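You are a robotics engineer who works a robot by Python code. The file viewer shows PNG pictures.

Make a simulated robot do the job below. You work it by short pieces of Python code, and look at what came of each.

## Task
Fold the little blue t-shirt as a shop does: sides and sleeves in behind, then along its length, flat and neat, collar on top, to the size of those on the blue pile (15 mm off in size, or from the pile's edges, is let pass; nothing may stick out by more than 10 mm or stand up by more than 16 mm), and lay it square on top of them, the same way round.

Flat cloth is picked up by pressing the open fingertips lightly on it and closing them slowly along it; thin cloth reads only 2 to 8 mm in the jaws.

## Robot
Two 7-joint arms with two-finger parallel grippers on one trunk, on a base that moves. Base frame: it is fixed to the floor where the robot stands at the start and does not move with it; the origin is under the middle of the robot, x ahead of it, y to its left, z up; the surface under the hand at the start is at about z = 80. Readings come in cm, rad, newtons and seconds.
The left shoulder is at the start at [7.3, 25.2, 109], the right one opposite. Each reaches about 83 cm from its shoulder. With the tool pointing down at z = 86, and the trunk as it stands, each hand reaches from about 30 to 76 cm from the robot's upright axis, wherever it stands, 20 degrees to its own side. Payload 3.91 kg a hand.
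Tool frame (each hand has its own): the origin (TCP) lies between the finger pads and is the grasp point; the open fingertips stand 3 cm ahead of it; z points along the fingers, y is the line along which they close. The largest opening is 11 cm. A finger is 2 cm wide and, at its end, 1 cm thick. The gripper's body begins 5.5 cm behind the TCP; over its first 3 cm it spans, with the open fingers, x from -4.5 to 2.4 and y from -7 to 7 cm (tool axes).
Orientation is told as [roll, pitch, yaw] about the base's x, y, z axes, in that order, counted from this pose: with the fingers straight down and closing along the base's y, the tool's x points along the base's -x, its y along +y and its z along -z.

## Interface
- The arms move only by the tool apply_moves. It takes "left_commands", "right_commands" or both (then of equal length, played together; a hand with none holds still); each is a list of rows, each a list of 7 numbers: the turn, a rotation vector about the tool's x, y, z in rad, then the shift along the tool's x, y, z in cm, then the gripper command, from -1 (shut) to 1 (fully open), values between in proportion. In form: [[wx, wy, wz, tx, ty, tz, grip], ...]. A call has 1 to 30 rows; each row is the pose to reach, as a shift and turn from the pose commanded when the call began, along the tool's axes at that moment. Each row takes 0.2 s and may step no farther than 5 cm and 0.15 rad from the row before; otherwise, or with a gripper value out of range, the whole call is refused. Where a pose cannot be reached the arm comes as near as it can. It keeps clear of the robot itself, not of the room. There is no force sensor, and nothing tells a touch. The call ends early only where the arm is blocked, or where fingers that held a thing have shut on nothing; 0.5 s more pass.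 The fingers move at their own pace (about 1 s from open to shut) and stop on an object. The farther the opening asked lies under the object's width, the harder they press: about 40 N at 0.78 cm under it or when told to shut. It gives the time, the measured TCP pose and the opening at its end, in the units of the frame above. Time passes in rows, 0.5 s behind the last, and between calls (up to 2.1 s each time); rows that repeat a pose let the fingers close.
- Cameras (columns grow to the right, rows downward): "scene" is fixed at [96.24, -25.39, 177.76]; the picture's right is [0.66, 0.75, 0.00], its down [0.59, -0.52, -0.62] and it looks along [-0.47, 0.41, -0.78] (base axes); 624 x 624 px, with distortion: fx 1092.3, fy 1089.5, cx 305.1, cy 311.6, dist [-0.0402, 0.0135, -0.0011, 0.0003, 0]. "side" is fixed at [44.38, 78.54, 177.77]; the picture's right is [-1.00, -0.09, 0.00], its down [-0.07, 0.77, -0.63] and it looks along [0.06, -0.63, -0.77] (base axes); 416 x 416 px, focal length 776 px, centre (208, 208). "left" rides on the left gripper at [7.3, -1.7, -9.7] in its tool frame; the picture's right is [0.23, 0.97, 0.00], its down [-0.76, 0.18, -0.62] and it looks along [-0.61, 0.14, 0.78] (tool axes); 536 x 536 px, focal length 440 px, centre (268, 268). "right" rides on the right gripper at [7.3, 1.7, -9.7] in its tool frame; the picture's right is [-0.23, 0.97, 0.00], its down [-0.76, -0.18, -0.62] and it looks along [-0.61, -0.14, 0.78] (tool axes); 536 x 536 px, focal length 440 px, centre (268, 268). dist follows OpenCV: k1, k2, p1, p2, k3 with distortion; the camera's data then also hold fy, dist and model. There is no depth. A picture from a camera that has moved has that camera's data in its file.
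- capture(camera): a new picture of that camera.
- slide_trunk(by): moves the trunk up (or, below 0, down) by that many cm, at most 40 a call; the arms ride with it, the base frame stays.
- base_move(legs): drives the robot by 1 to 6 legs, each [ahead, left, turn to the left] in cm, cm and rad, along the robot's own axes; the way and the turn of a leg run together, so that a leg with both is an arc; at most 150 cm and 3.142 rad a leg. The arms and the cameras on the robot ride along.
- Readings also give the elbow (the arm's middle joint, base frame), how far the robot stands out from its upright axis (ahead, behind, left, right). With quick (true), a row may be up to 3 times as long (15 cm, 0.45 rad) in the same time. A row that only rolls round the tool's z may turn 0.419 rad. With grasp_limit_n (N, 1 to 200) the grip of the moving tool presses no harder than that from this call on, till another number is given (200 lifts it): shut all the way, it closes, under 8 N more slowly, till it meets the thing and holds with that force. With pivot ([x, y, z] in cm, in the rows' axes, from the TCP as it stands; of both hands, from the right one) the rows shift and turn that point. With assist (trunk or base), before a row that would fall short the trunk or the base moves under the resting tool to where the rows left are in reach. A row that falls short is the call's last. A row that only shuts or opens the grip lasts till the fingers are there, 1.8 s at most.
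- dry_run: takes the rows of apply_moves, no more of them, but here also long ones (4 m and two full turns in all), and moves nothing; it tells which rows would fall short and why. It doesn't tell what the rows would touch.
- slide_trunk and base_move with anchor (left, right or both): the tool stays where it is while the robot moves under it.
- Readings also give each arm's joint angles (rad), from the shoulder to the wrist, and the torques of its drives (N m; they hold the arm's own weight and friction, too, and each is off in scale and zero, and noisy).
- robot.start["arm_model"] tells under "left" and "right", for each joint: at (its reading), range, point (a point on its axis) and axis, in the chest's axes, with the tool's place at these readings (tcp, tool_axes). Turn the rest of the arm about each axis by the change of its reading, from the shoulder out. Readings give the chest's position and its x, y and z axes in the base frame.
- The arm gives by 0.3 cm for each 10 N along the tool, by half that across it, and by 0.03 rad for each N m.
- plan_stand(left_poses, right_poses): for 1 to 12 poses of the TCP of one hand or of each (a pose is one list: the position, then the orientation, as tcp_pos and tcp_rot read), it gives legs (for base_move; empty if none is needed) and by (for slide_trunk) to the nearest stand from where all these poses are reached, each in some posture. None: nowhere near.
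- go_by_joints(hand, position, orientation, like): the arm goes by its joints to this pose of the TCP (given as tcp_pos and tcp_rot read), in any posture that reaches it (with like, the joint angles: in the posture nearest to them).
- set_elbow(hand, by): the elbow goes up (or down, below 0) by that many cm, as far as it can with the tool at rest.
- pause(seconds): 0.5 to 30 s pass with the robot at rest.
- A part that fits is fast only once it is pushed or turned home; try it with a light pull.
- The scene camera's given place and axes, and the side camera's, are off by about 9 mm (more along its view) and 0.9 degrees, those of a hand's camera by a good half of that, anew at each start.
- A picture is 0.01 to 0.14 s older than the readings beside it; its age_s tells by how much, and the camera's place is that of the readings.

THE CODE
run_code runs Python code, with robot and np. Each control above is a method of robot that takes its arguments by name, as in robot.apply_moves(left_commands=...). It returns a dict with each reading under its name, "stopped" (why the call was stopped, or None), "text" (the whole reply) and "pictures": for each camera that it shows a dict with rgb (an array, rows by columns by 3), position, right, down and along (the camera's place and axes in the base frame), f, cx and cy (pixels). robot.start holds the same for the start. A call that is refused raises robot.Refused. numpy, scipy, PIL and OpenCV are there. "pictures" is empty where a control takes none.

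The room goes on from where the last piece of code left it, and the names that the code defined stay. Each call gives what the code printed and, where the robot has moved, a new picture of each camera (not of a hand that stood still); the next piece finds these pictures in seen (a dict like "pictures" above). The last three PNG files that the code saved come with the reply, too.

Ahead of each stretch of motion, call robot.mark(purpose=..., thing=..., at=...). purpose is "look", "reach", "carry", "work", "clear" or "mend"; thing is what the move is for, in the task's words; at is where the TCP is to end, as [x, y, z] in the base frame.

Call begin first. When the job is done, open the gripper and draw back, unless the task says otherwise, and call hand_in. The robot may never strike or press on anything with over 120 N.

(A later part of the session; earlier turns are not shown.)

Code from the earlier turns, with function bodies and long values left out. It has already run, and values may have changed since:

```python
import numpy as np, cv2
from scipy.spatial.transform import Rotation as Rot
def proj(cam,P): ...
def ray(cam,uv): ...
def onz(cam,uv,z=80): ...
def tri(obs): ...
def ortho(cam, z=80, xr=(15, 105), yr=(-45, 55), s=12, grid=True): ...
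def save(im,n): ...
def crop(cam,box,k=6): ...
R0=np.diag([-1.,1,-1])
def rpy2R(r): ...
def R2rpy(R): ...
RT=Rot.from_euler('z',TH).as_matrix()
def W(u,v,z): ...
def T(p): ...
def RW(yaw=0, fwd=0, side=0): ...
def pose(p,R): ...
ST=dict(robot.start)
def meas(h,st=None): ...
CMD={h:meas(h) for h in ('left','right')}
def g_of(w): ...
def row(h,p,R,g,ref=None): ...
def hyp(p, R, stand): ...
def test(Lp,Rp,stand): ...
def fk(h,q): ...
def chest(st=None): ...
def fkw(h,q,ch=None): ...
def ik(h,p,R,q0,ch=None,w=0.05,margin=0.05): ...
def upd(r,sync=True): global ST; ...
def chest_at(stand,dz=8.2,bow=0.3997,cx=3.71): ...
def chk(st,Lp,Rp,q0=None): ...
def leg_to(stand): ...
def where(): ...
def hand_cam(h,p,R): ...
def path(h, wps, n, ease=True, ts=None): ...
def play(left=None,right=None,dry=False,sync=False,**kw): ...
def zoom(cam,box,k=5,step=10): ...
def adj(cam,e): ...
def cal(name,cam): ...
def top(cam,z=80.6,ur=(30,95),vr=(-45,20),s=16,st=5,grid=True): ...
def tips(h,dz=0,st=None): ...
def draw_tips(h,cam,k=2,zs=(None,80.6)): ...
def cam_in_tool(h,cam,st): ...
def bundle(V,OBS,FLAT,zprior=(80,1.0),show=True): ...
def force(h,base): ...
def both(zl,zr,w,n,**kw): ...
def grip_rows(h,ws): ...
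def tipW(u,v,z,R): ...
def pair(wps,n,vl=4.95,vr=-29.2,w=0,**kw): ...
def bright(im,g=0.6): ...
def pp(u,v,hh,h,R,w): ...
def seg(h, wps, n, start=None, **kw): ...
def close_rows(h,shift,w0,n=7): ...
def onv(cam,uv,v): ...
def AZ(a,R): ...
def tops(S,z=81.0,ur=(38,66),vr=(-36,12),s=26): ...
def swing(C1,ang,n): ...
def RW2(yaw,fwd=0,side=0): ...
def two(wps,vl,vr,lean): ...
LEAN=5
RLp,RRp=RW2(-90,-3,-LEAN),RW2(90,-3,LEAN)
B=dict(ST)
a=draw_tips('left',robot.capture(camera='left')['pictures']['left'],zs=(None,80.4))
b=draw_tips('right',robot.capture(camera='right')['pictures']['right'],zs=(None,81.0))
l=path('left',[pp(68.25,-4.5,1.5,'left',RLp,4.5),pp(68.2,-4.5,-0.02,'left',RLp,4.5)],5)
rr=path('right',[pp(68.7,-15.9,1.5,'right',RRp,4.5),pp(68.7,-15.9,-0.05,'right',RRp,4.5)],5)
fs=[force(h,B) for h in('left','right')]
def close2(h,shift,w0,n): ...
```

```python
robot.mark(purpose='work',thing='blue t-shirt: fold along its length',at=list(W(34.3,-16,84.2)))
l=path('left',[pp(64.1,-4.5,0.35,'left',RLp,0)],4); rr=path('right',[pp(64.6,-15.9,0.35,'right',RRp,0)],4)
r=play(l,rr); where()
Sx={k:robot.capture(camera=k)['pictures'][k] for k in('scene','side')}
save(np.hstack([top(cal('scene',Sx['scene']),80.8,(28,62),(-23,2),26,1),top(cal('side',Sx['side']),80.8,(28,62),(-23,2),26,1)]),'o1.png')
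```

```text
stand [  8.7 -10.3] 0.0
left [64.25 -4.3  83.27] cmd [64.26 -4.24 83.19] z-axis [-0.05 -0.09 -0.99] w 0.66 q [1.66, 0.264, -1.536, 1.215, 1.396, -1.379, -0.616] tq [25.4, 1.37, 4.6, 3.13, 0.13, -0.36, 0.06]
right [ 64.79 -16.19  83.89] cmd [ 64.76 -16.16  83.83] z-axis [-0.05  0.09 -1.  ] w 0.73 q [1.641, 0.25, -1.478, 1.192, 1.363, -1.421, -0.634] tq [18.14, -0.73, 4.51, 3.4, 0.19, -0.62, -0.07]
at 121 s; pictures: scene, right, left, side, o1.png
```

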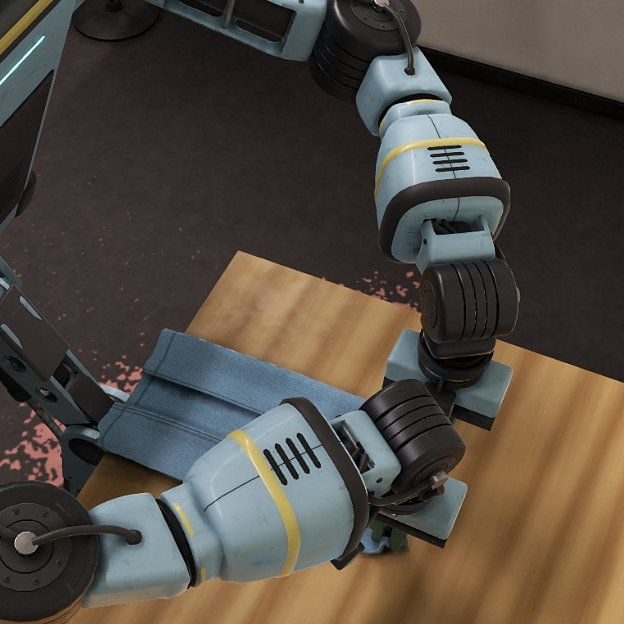

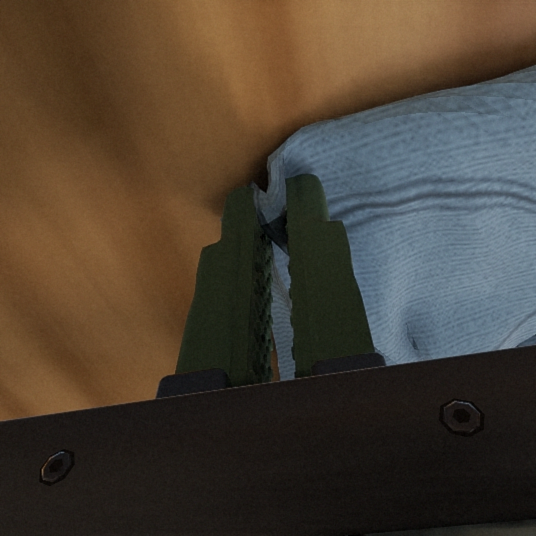

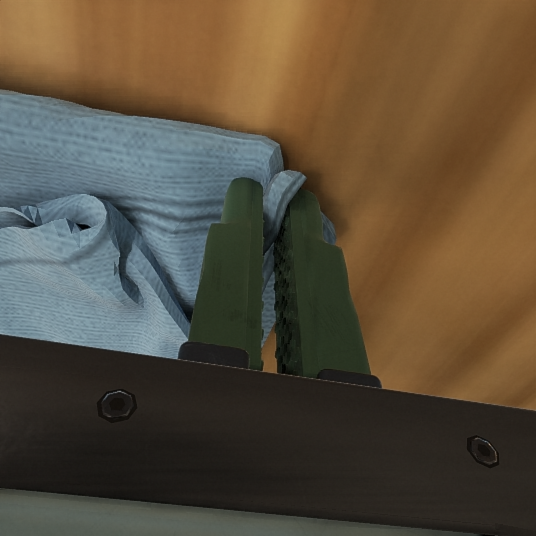

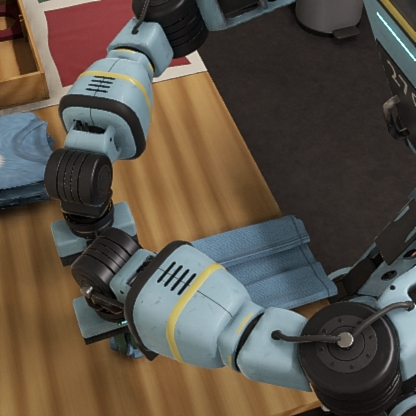

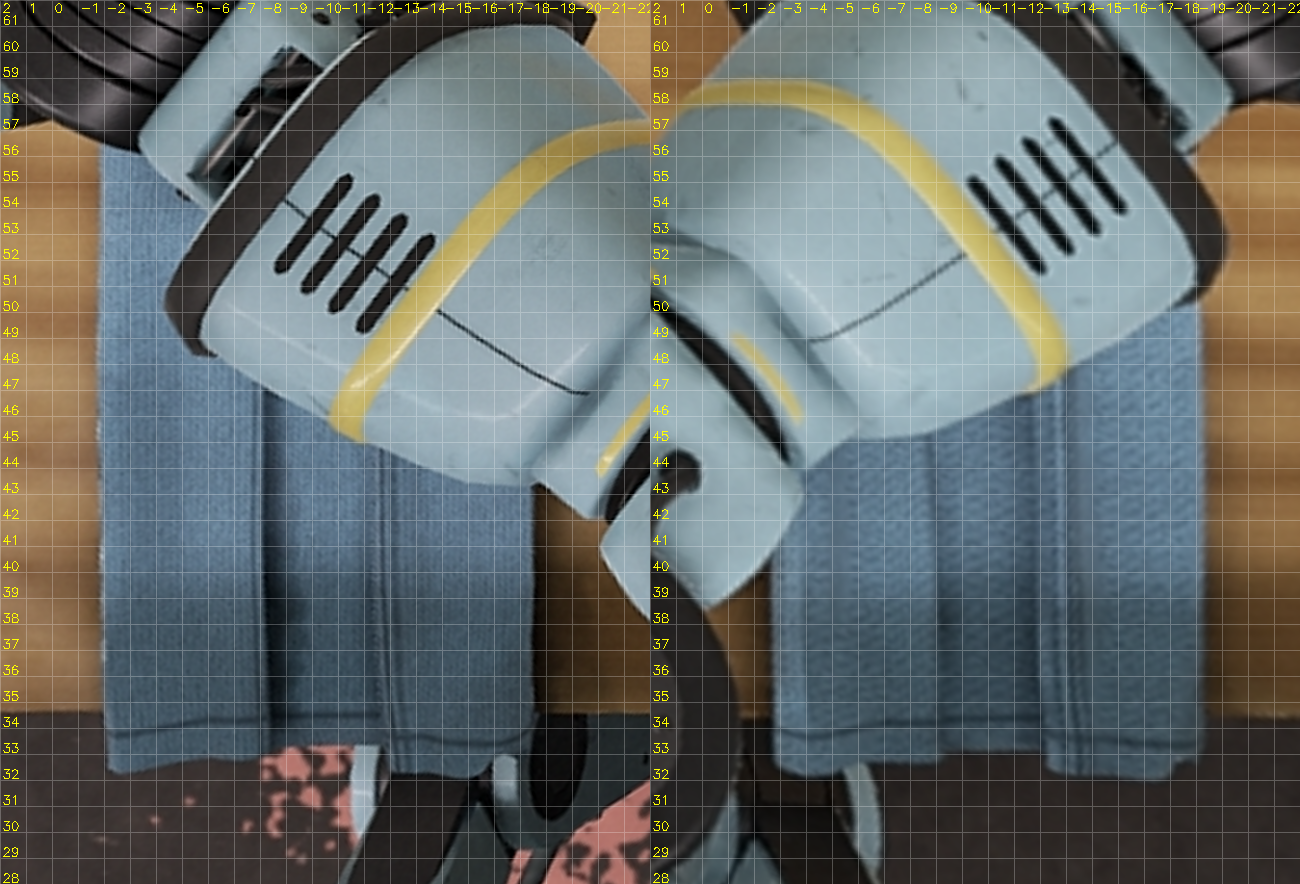

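```python
VL,VR=-4.5,-15.9
def duo(wps,n,dl=-0.25,dr=0.25,**kw):
    l=path('left',[pp(u+dl,VL,hh,'left',RW2(-90,t,-LEAN),w) for u,hh,t,w in wps],n,**kw)
    rr=path('right',[pp(u+dr,VR,hh,'right',RW2(90,t,LEAN),w) for u,hh,t,w in wps],n,**kw)
    return l,rr
l,rr=duo([(63.5,0.4,-3,0),(63.0,3.6,3,0),(61,8.2,16,0),(57.5,11.9,30,0)],16,ts=[.17,.42,.7,1])
t=play(l,rr,dry=True)
if 'every row' in t:
    r=play(l,rr); where()
```

```text
every row is in reach
stand [  8.7 -10.3] 0.0
left [55.71 -4.26 94.37] cmd [55.76 -4.24 94.35] z-axis [ 0.5  -0.09 -0.86] w 0.45 q [1.808, 0.499, -1.616, 2.103, 0.857, -1.471, 0.052] tq [21.73, 1.04, 6.14, 2.72, -0.39, -0.08, 0.06]
right [ 56.28 -16.2   94.99] cmd [ 56.26 -16.16  94.99] z-axis [ 0.5   0.09 -0.86] w 0.7 q [1.759, 0.494, -1.539, 2.086, 0.853, -1.517, -0.005] tq [15.06, -0.41, 5.44, 2.73, -0.22, -0.58, -0.15]
at 125 s; pictures: scene, right, left, side
```

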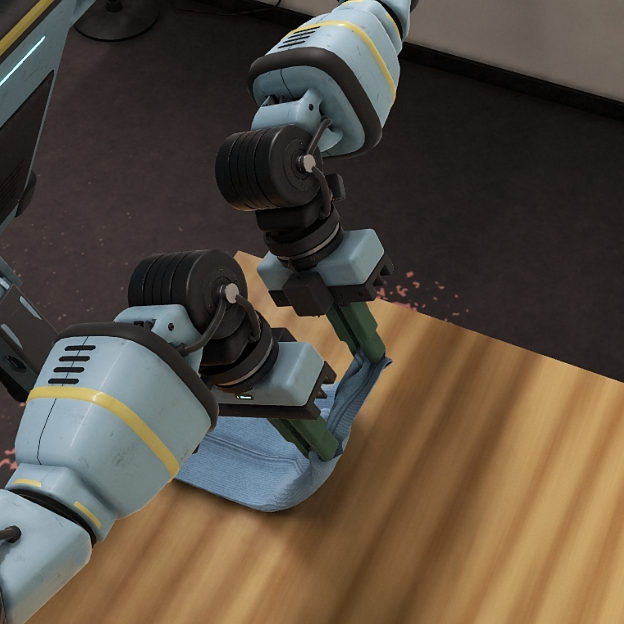

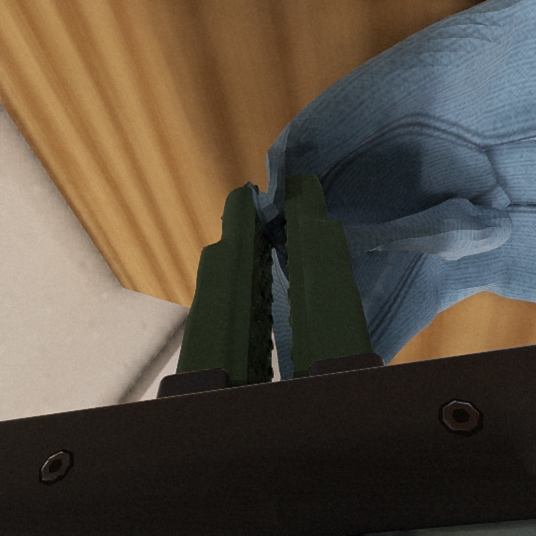

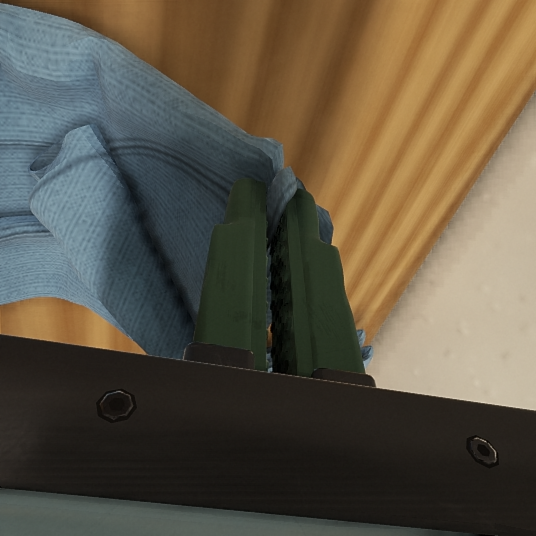

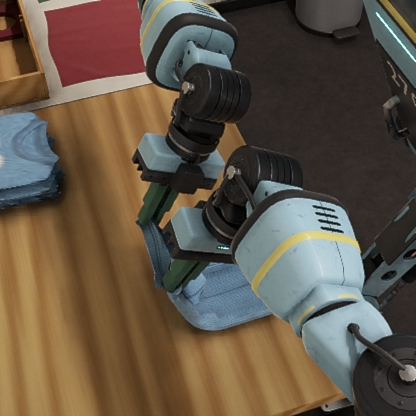

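```python
print(T(onz(cal('side',seen['side']),(330,30),0)),T(onz(cal('scene',seen['scene']),(115,20),0)))
keep={h:CMD[h] for h in CMD}
r=upd(robot.base_move(legs=[leg_to((-11,-10.3,0))],anchor='both')); where()
print([T(keep[h][0]-CMD[h][0]).round(2) for h in keep])
```

```text
[-4.81721061e+01 -1.57642828e+02  2.84217094e-14] [-66.4875556  133.06605909   0.        ]
stand [-10.9 -10.2] -0.3
left [55.66 -4.24 94.29] cmd [55.66 -4.24 94.29] z-axis [ 0.5  -0.09 -0.86] w 0.45 q [1.826, 0.286, -1.543, 1.272, 1.035, -1.169, -0.511] tq [28.64, 0.48, 5.9, 1.3, -0.27, 0.27, -0.04]
right [ 56.22 -16.18  94.98] cmd [ 56.22 -16.18  94.98] z-axis [ 0.5   0.09 -0.86] w 0.7 q [1.796, 0.267, -1.47, 1.241, 1.002, -1.204, -0.557] tq [20.54, -0.83, 5.68, 2.78, -0.24, -0.23, -0.12]
[array([0.09, 0.01, 0.06]), array([0.03, 0.02, 0.01])]
at 130 s; pictures: scene, side
```

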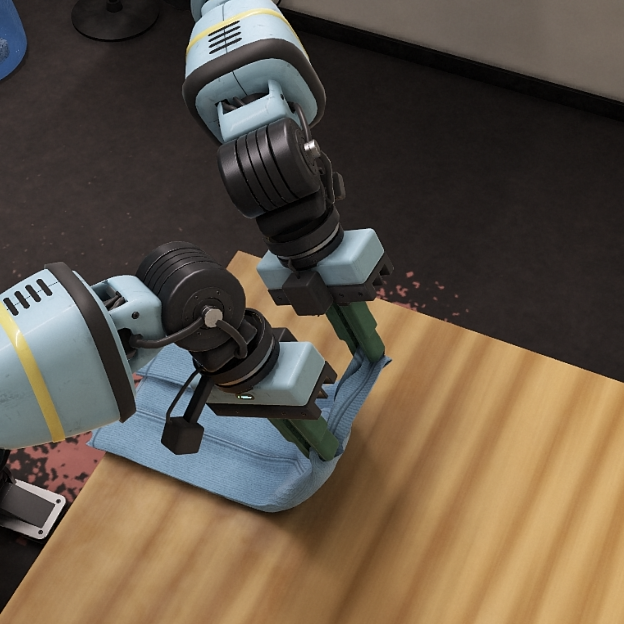

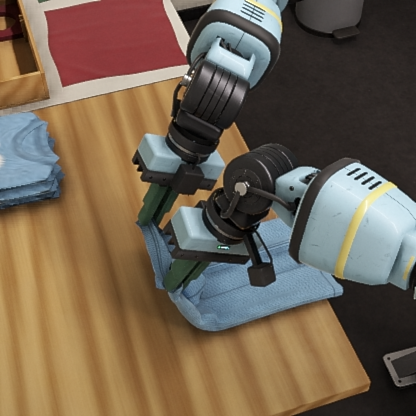

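```python
S23=dict(seen)
save(np.hstack([top(cal('scene',S23['scene']),81.1,(28,62),(-23,2),26,1),top(cal('side',S23['side']),81.1,(28,62),(-23,2),26,1)]),'o1.png')
```

```text
at 130 s; pictures: o1.png
```

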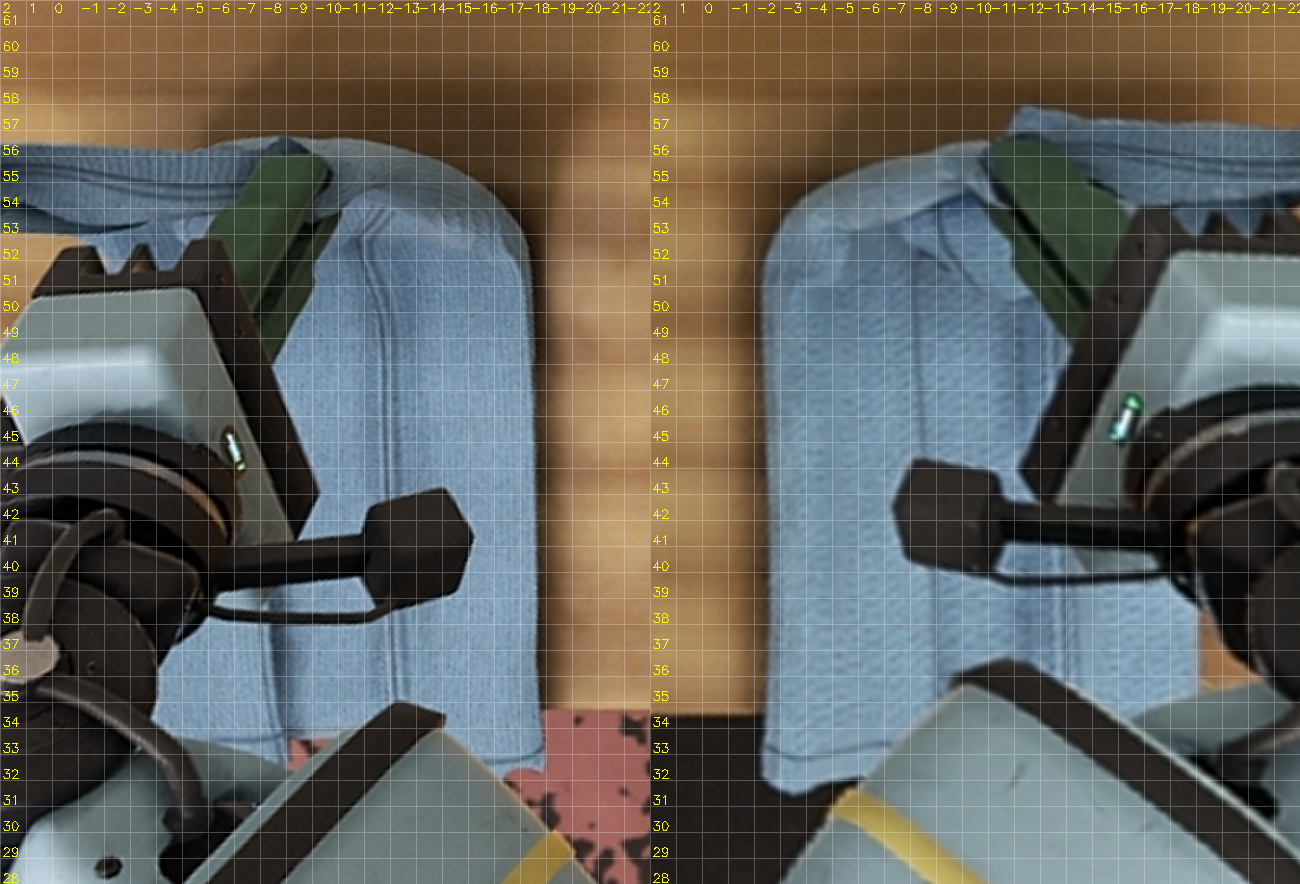

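```python
def duo(wps,n,dl=-0.25,dr=0.25,**kw):
    l=path('left',[pp(u+dl,VL+dv,hh,'left',RW2(-90,t,-LEAN),w) for u,dv,hh,t,w in wps],n,**kw)
    rr=path('right',[pp(u+dr,VR+dv,hh,'right',RW2(90,t,LEAN),w) for u,dv,hh,t,w in wps],n,**kw)
    return l,rr
l,rr=duo([(51,-.15,13.8,42,0),(44,-.3,11.8,54,0),(39.3,-.45,7.0,62,0),(37.5,-.5,3.2,66,0)],18)
t=play(l,rr,dry=True)
if 'every row' in t:
    robot.mark(purpose='work',thing='blue t-shirt: fold along its length',at=list(rr[-1][0]))
    r=play(l,rr); where()
```

```text
every row is in reach
stand [-10.9 -10.2] -0.3
left [34.49 -4.73 84.31] cmd [34.52 -4.74 84.28] z-axis [ 0.91 -0.09 -0.41] w 0.42 q [1.497, 0.415, -1.967, 2.046, -0.234, -1.592, 0.346] tq [18.52, 0.1, 4.75, 6.03, -0.49, -0.5, -0.07]
right [ 34.95 -16.62  84.92] cmd [ 35.02 -16.66  84.92] z-axis [ 0.91  0.09 -0.4 ] w 0.66 q [1.447, 0.464, -1.89, 2.063, -0.267, -1.56, 0.276] tq [12.85, -0.64, 4.36, 5.48, -0.61, -0.82, -0.16]
at 134 s; pictures: scene, right, left, side
```

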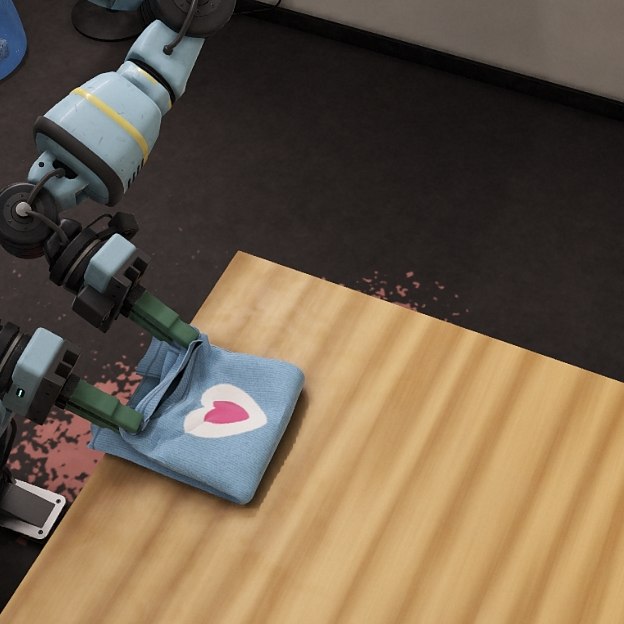

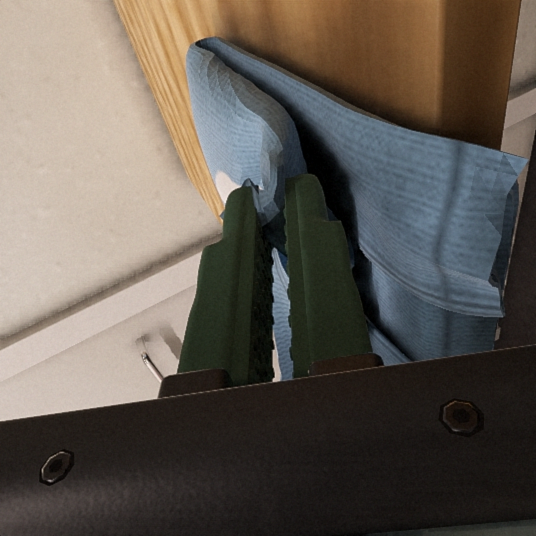

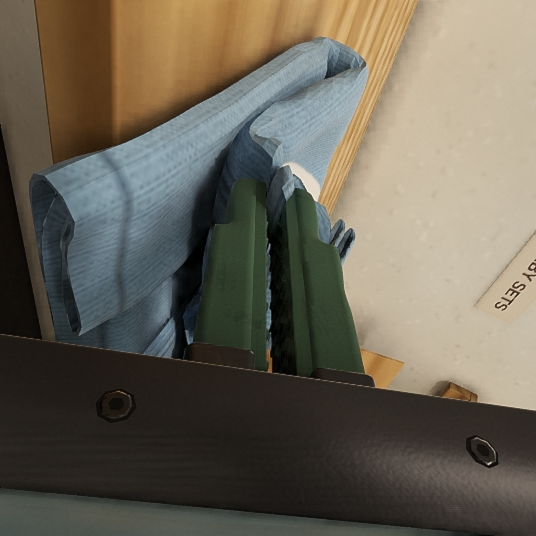

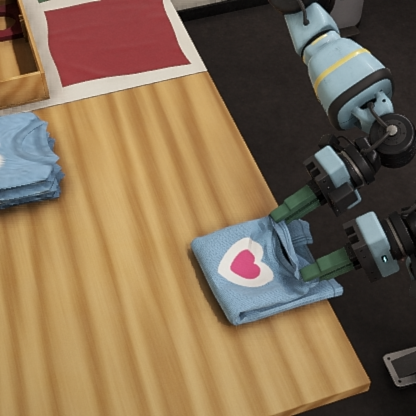

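```python
S24=dict(seen)
def pk(S,z,ur=(27,56),vr=(-23,2),s=26):
    return np.hstack([top(cal('scene',S['scene']),z,ur,vr,s,1),top(cal('side',S['side']),z,ur,vr,s,1)])
save(np.vstack([pk(S24,82.6),pk(S24,81.2)]),'o1.png')
cs,cd=cal('scene',S24['scene']),cal('side',S24['side'])
P,e=tri([(cs,(267,423)),(cd,(217.5,268))]); print(T(P),e)
```

```text
[ 48.97172124 -10.72707215  84.23185642] [0.11510698707516756, 0.1151069870751571]
at 134 s; pictures: o1.png
```

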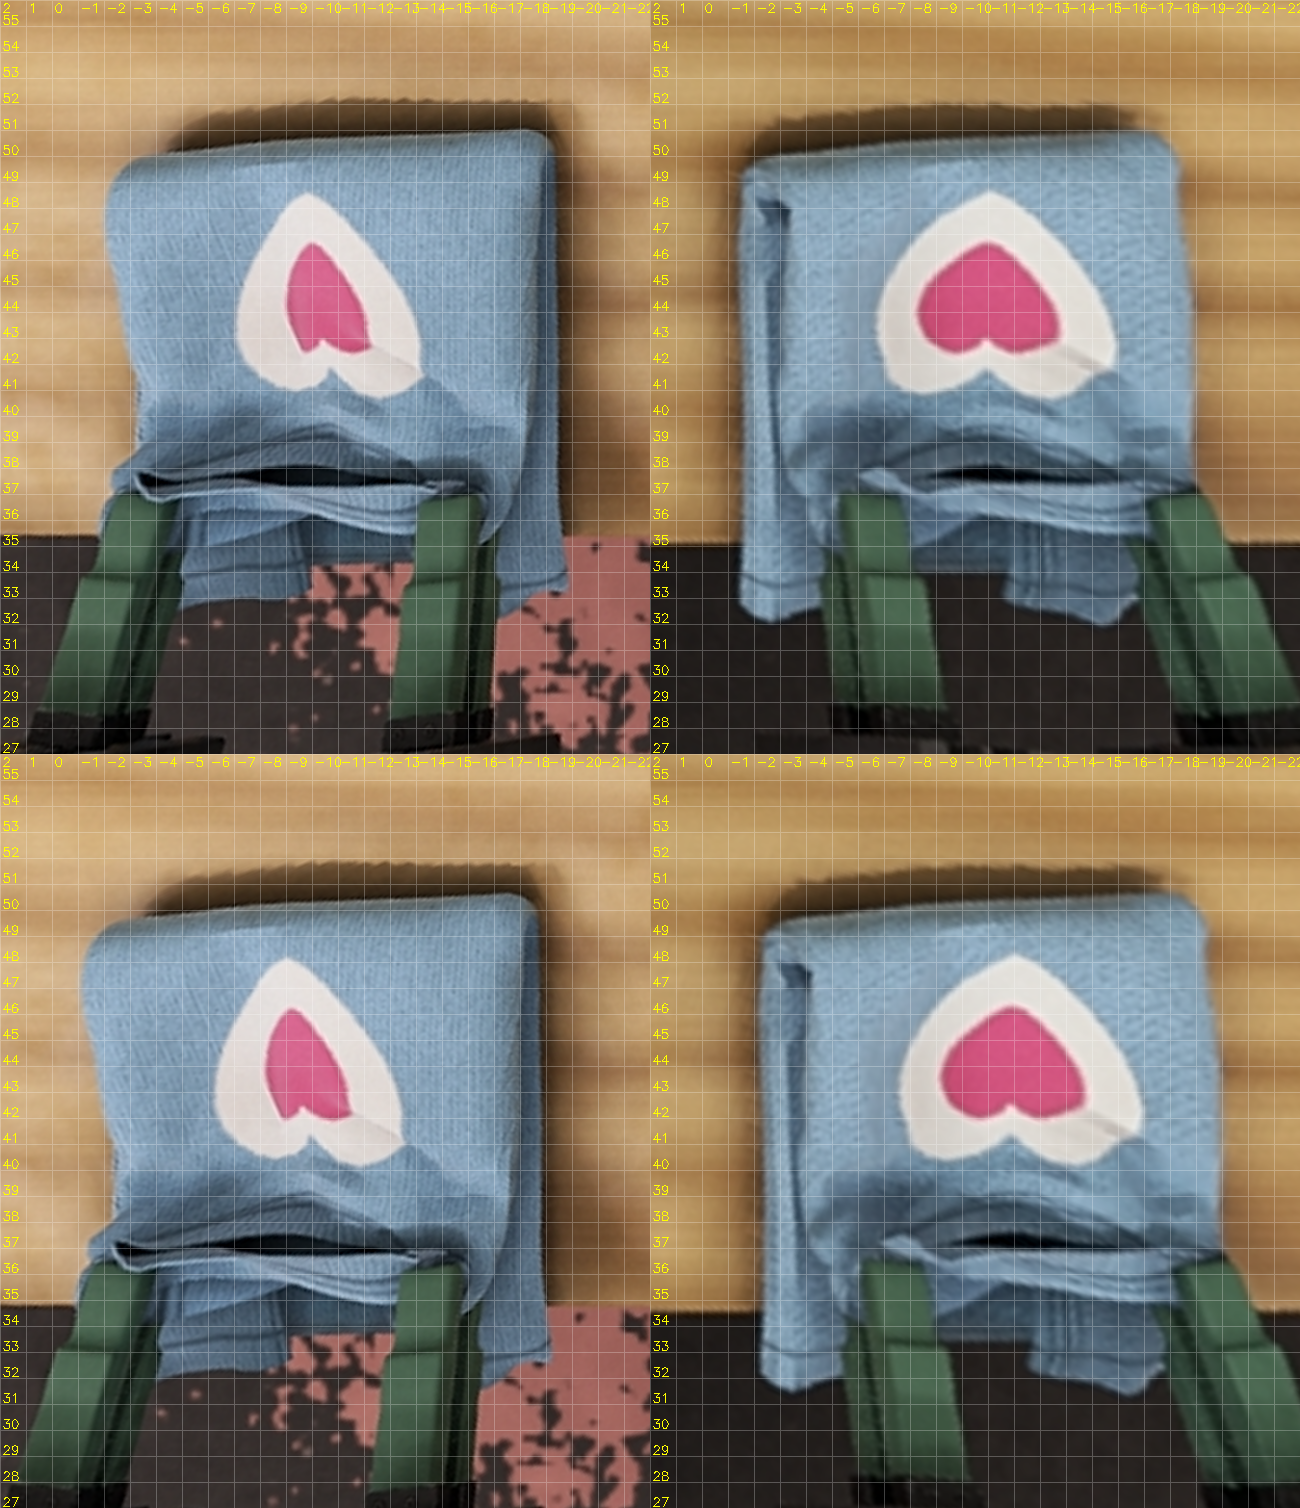

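```python
save(bright(zoom(S24['right'],(170,20,440,380),3),.55),'z1.png')
save(bright(zoom(S24['left'],(130,20,400,380),3),.6),'z2.png')
save(np.hstack([zoom(S24['scene'],(80,320,320,520),4)[:800],np.vstack([zoom(S24['side'],(180,205,350,335),5),np.zeros((150,850,3),np.uint8)])]),'z3.png')
```

```text
at 134 s; pictures: z1.png, z2.png, z3.png
```

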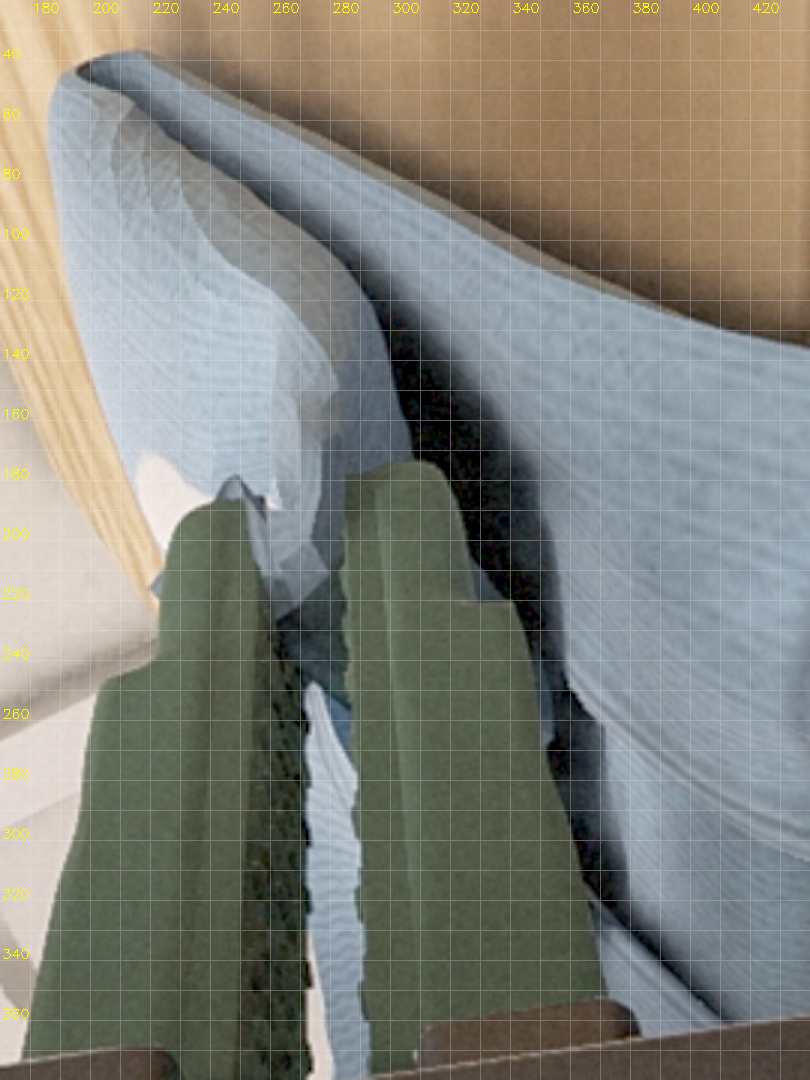

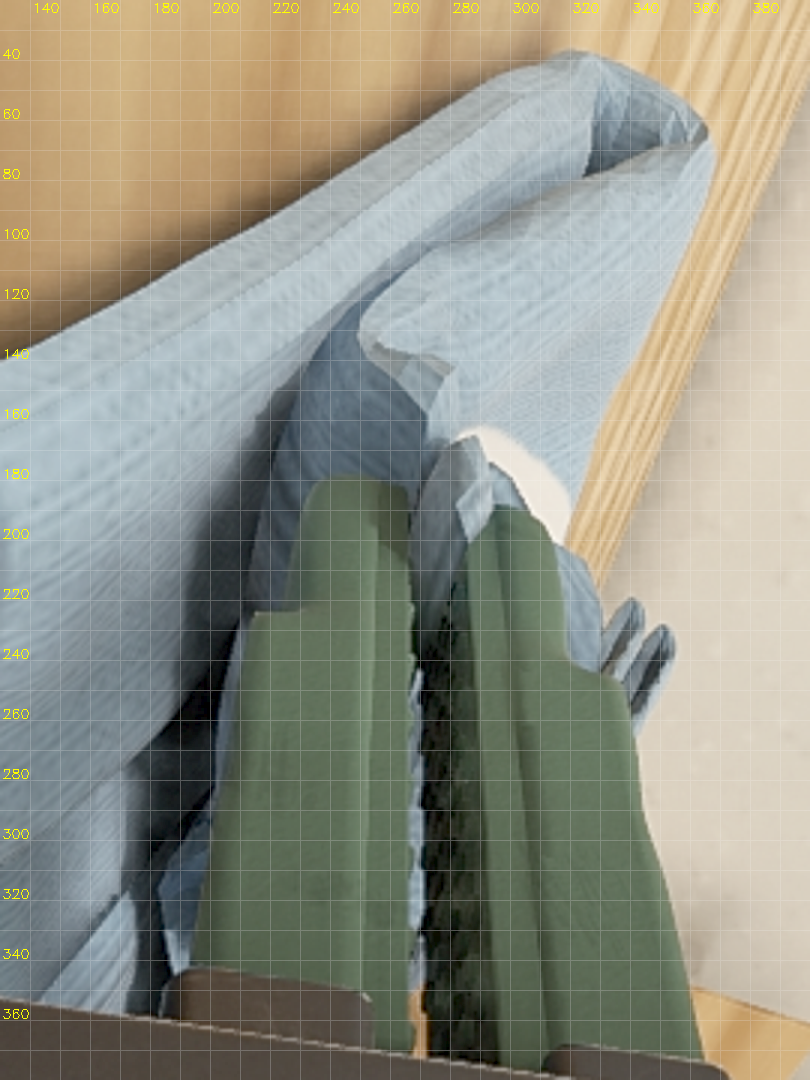

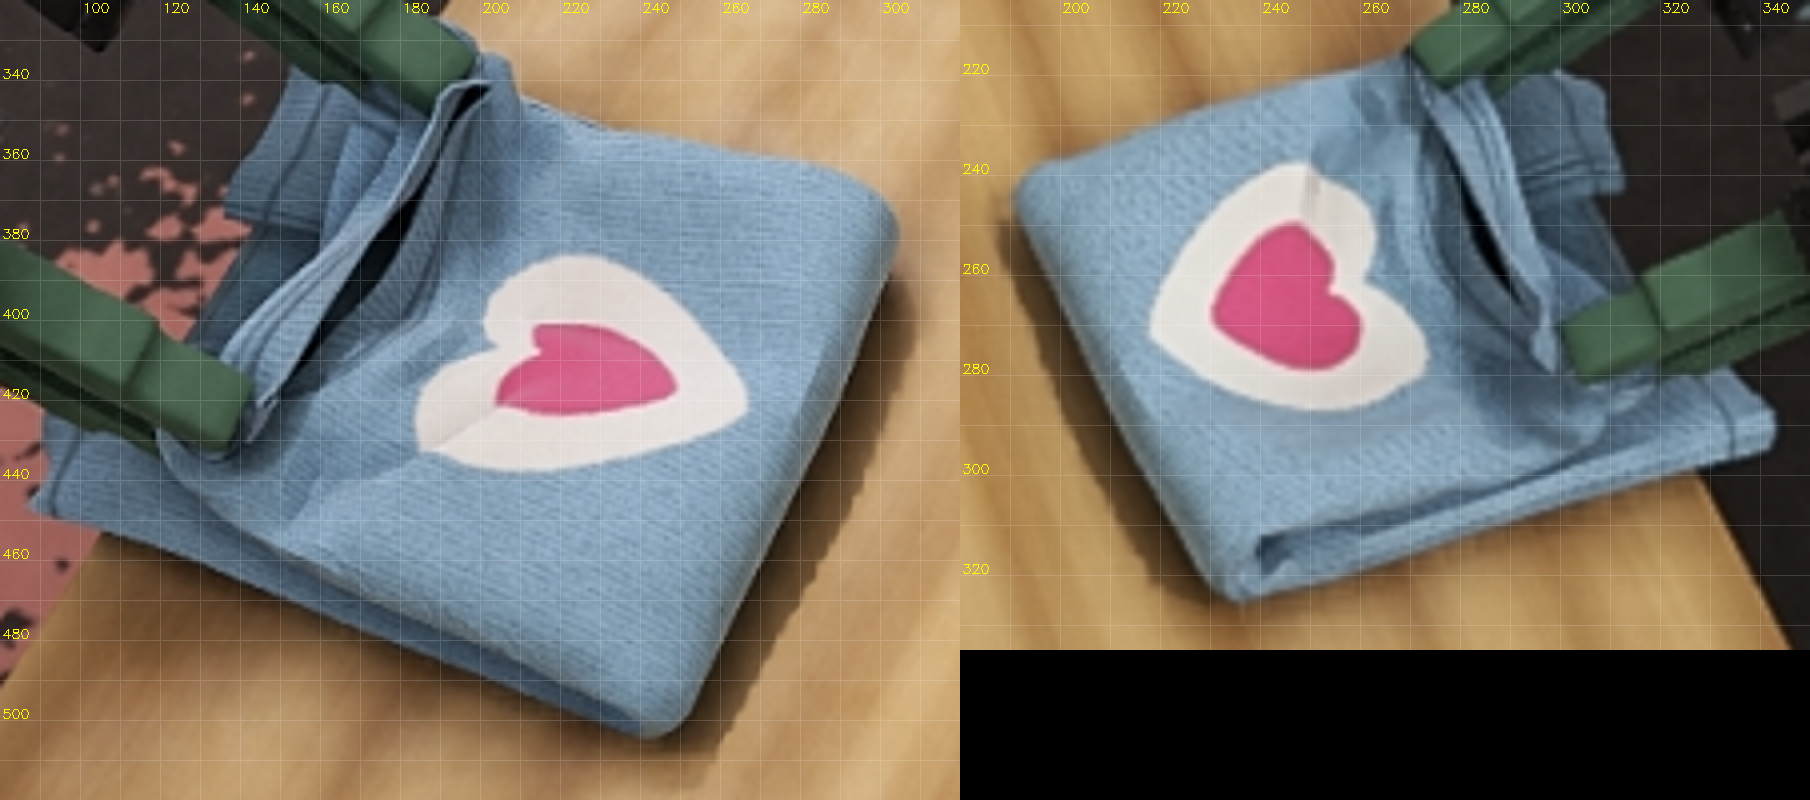

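```python
l,rr=duo([(39.3,-.45,7.0,62,0),(44,-.3,11.8,54,0),(51,-.15,13.6,44,0),(57.5,0,11.7,36,0)],16)
t=play(l,rr,dry=True)
if 'every row' in t:
    robot.mark(purpose='mend',thing='blue t-shirt, bunched sleeve inside the fold',at=list(rr[-1][0]))
    r=play(l,rr); where()
```

```text
every row is in reach
stand [-10.9 -10.2] -0.3
left [55.52 -4.25 94.03] cmd [55.49 -4.24 93.98] z-axis [ 0.59 -0.09 -0.8 ] w 0.42 q [1.805, 0.318, -1.567, 1.363, 0.883, -1.126, -0.403] tq [27.25, 1.3, 5.59, 2.17, -0.36, 0.03, 0.06]
right [ 55.98 -16.05  94.64] cmd [ 55.99 -16.16  94.62] z-axis [ 0.59  0.09 -0.8 ] w 0.66 q [1.778, 0.304, -1.504, 1.339, 0.867, -1.152, -0.45] tq [19.56, 0.21, 5.39, 3.02, -0.45, -0.32, -0.07]
at 138 s; pictures: scene, right, left, side
```

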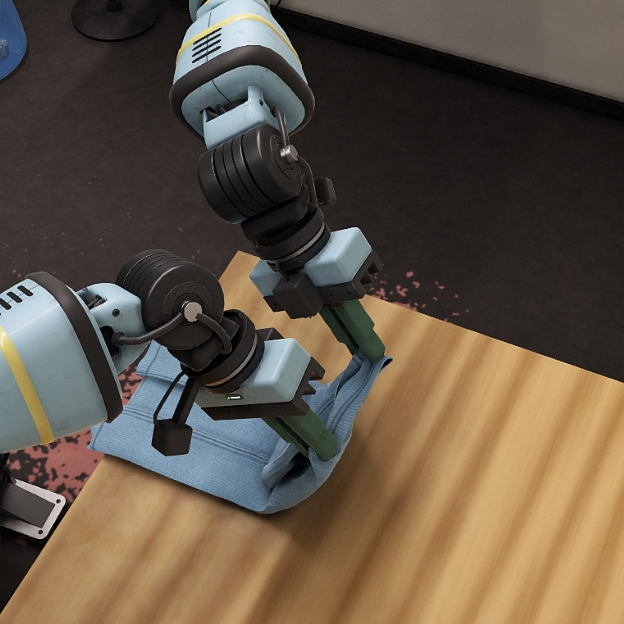

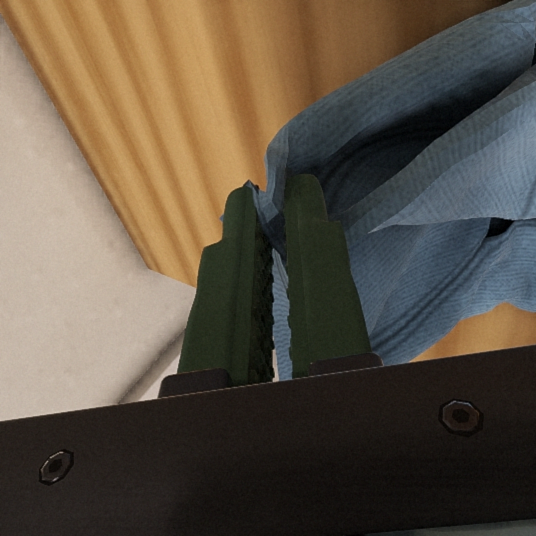

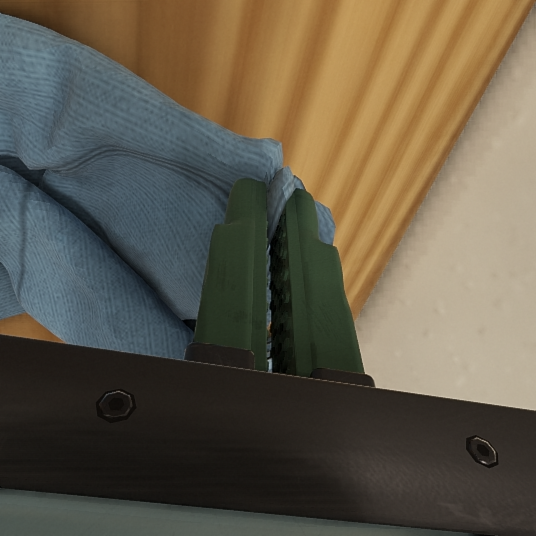

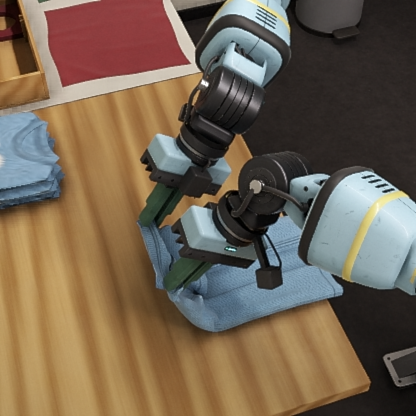

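```python
for tl in(30,36,42):
    l,rr=duo([(62,0,7.3,tl,0),(64.2,0,3.4,tl,0),(64.7,0,1.4,tl,0)],10)
    t=play(l,rr,dry=True)
    if 'every row' in t:
        print(tl); r=play(l,rr); where(); break
```

```text
every row is in reach
30
stand [-10.9 -10.2] -0.3
left [62.92 -4.26 83.85] cmd [62.96 -4.24 83.85] z-axis [ 0.5  -0.09 -0.86] w 0.42 q [1.672, -0.075, -1.503, 0.419, 1.141, -0.84, -0.979] tq [29.45, -0.18, 2.13, 2.51, -0.13, 0.32, 0.08]
right [ 63.39 -16.15  84.45] cmd [ 63.46 -16.16  84.49] z-axis [ 0.5   0.08 -0.86] w 0.66 q [1.674, -0.176, -1.353, 0.222, 1.086, -0.834, -1.114] tq [22.14, -1.41, -0.01, 3.26, -0.08, -0.07, -0.09]
at 140 s; pictures: scene, right, left, side
```

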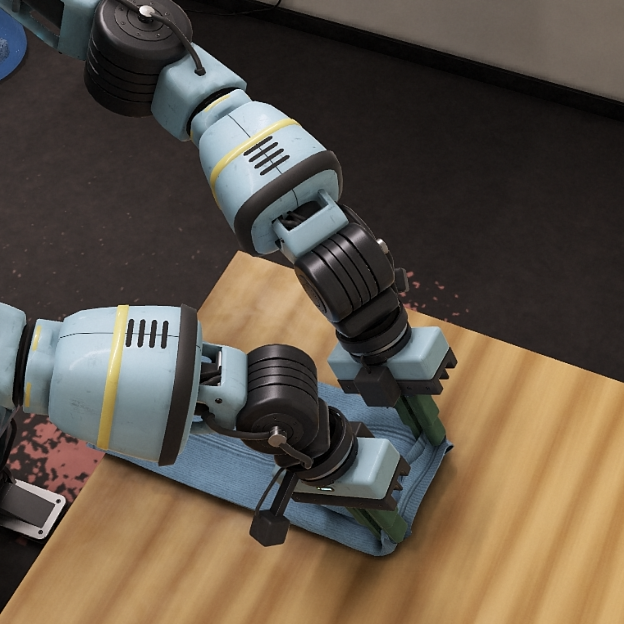

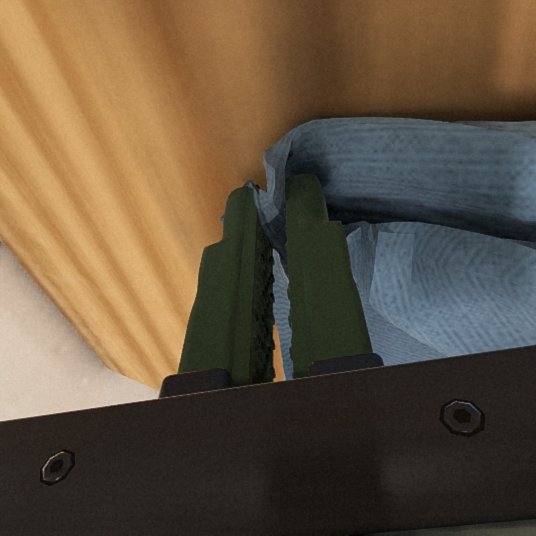

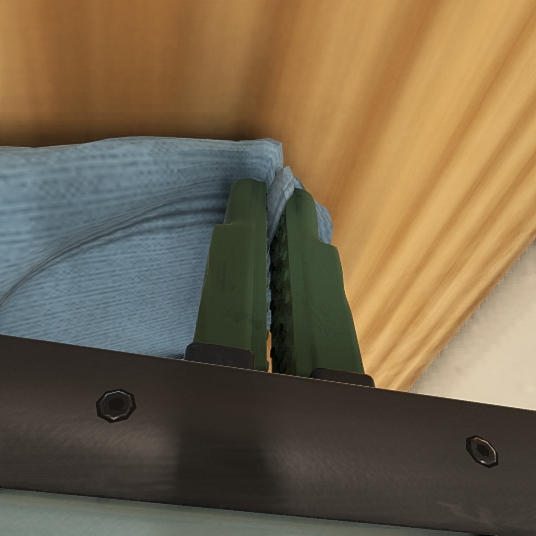

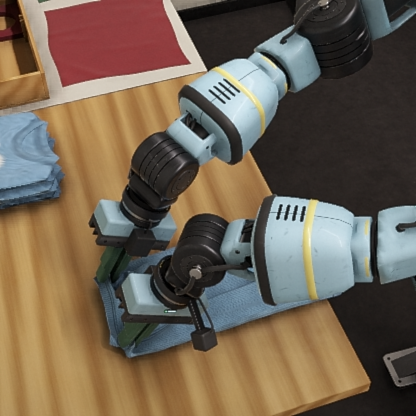

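```python
a,b=duo([(64.5,0,2.4,30,3.5)],3,ease=False)
l=a+seg('left',[pp(62.5,-3.5,6.5,'left',RW2(-90,30,-5),5),pp(56,4,13,'left',RW2(-90,20,-5),6)],10,start=a[-1])
rr=b+seg('right',[pp(63,-17,6.5,'right',RW2(90,30,5),5),pp(52,-27,13,'right',RW2(90,20,5),6)],10,start=b[-1])
t=play(l,rr,dry=True)
if 'every row' in t:
    robot.mark(purpose='clear',thing='blue t-shirt',at=list(rr[-1][0]))
    r=play(l,rr); where()
```

```text
every row is in reach
stand [-10.9 -10.2] -0.3
left [54.93  4.25 95.71] cmd [54.98  4.26 95.67] z-axis [ 0.34 -0.09 -0.94] w 6.05 q [1.845, 0.447, -1.484, 1.283, 1.25, -1.272, -0.723] tq [27.57, 0.14, 6.01, 1.62, -0.09, 0.24, -0.03]
right [ 50.96 -27.27  96.28] cmd [ 50.98 -27.26  96.31] z-axis [ 0.34  0.09 -0.94] w 5.98 q [1.808, 0.588, -1.429, 1.518, 1.206, -1.333, -0.649] tq [19.59, -0.56, 6.17, 3.04, -0.03, -0.32, -0.09]
at 144 s; pictures: scene, right, left, side
```

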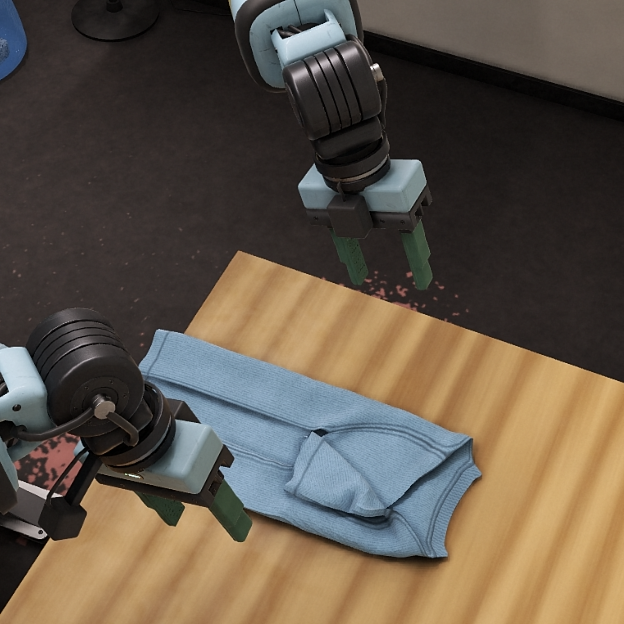

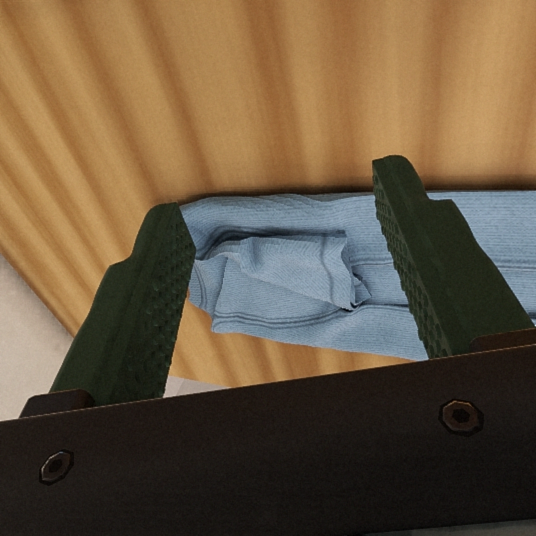

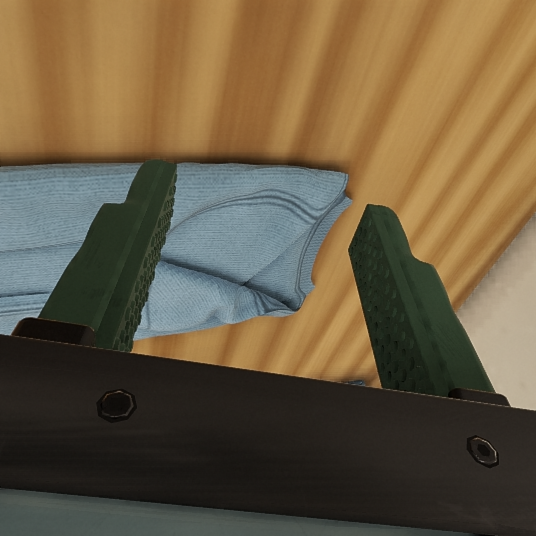

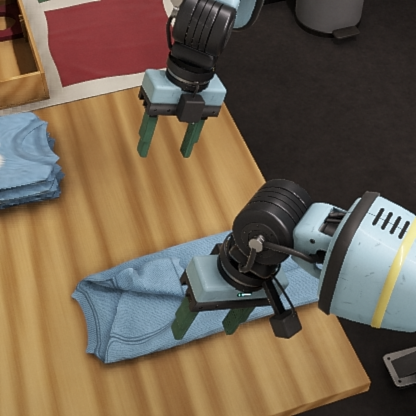

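```python
S25=dict(seen)
save(zoom(S25['scene'],(265,390,495,570),5),'z1.png')
save(bright(zoom(S25['right'],(175,180,405,360),5),.85),'z2.png')
save(pk(S25,81.6,(28,76),s=24),'o1.png')
```

```text
at 144 s; pictures: z1.png, z2.png, o1.png
```

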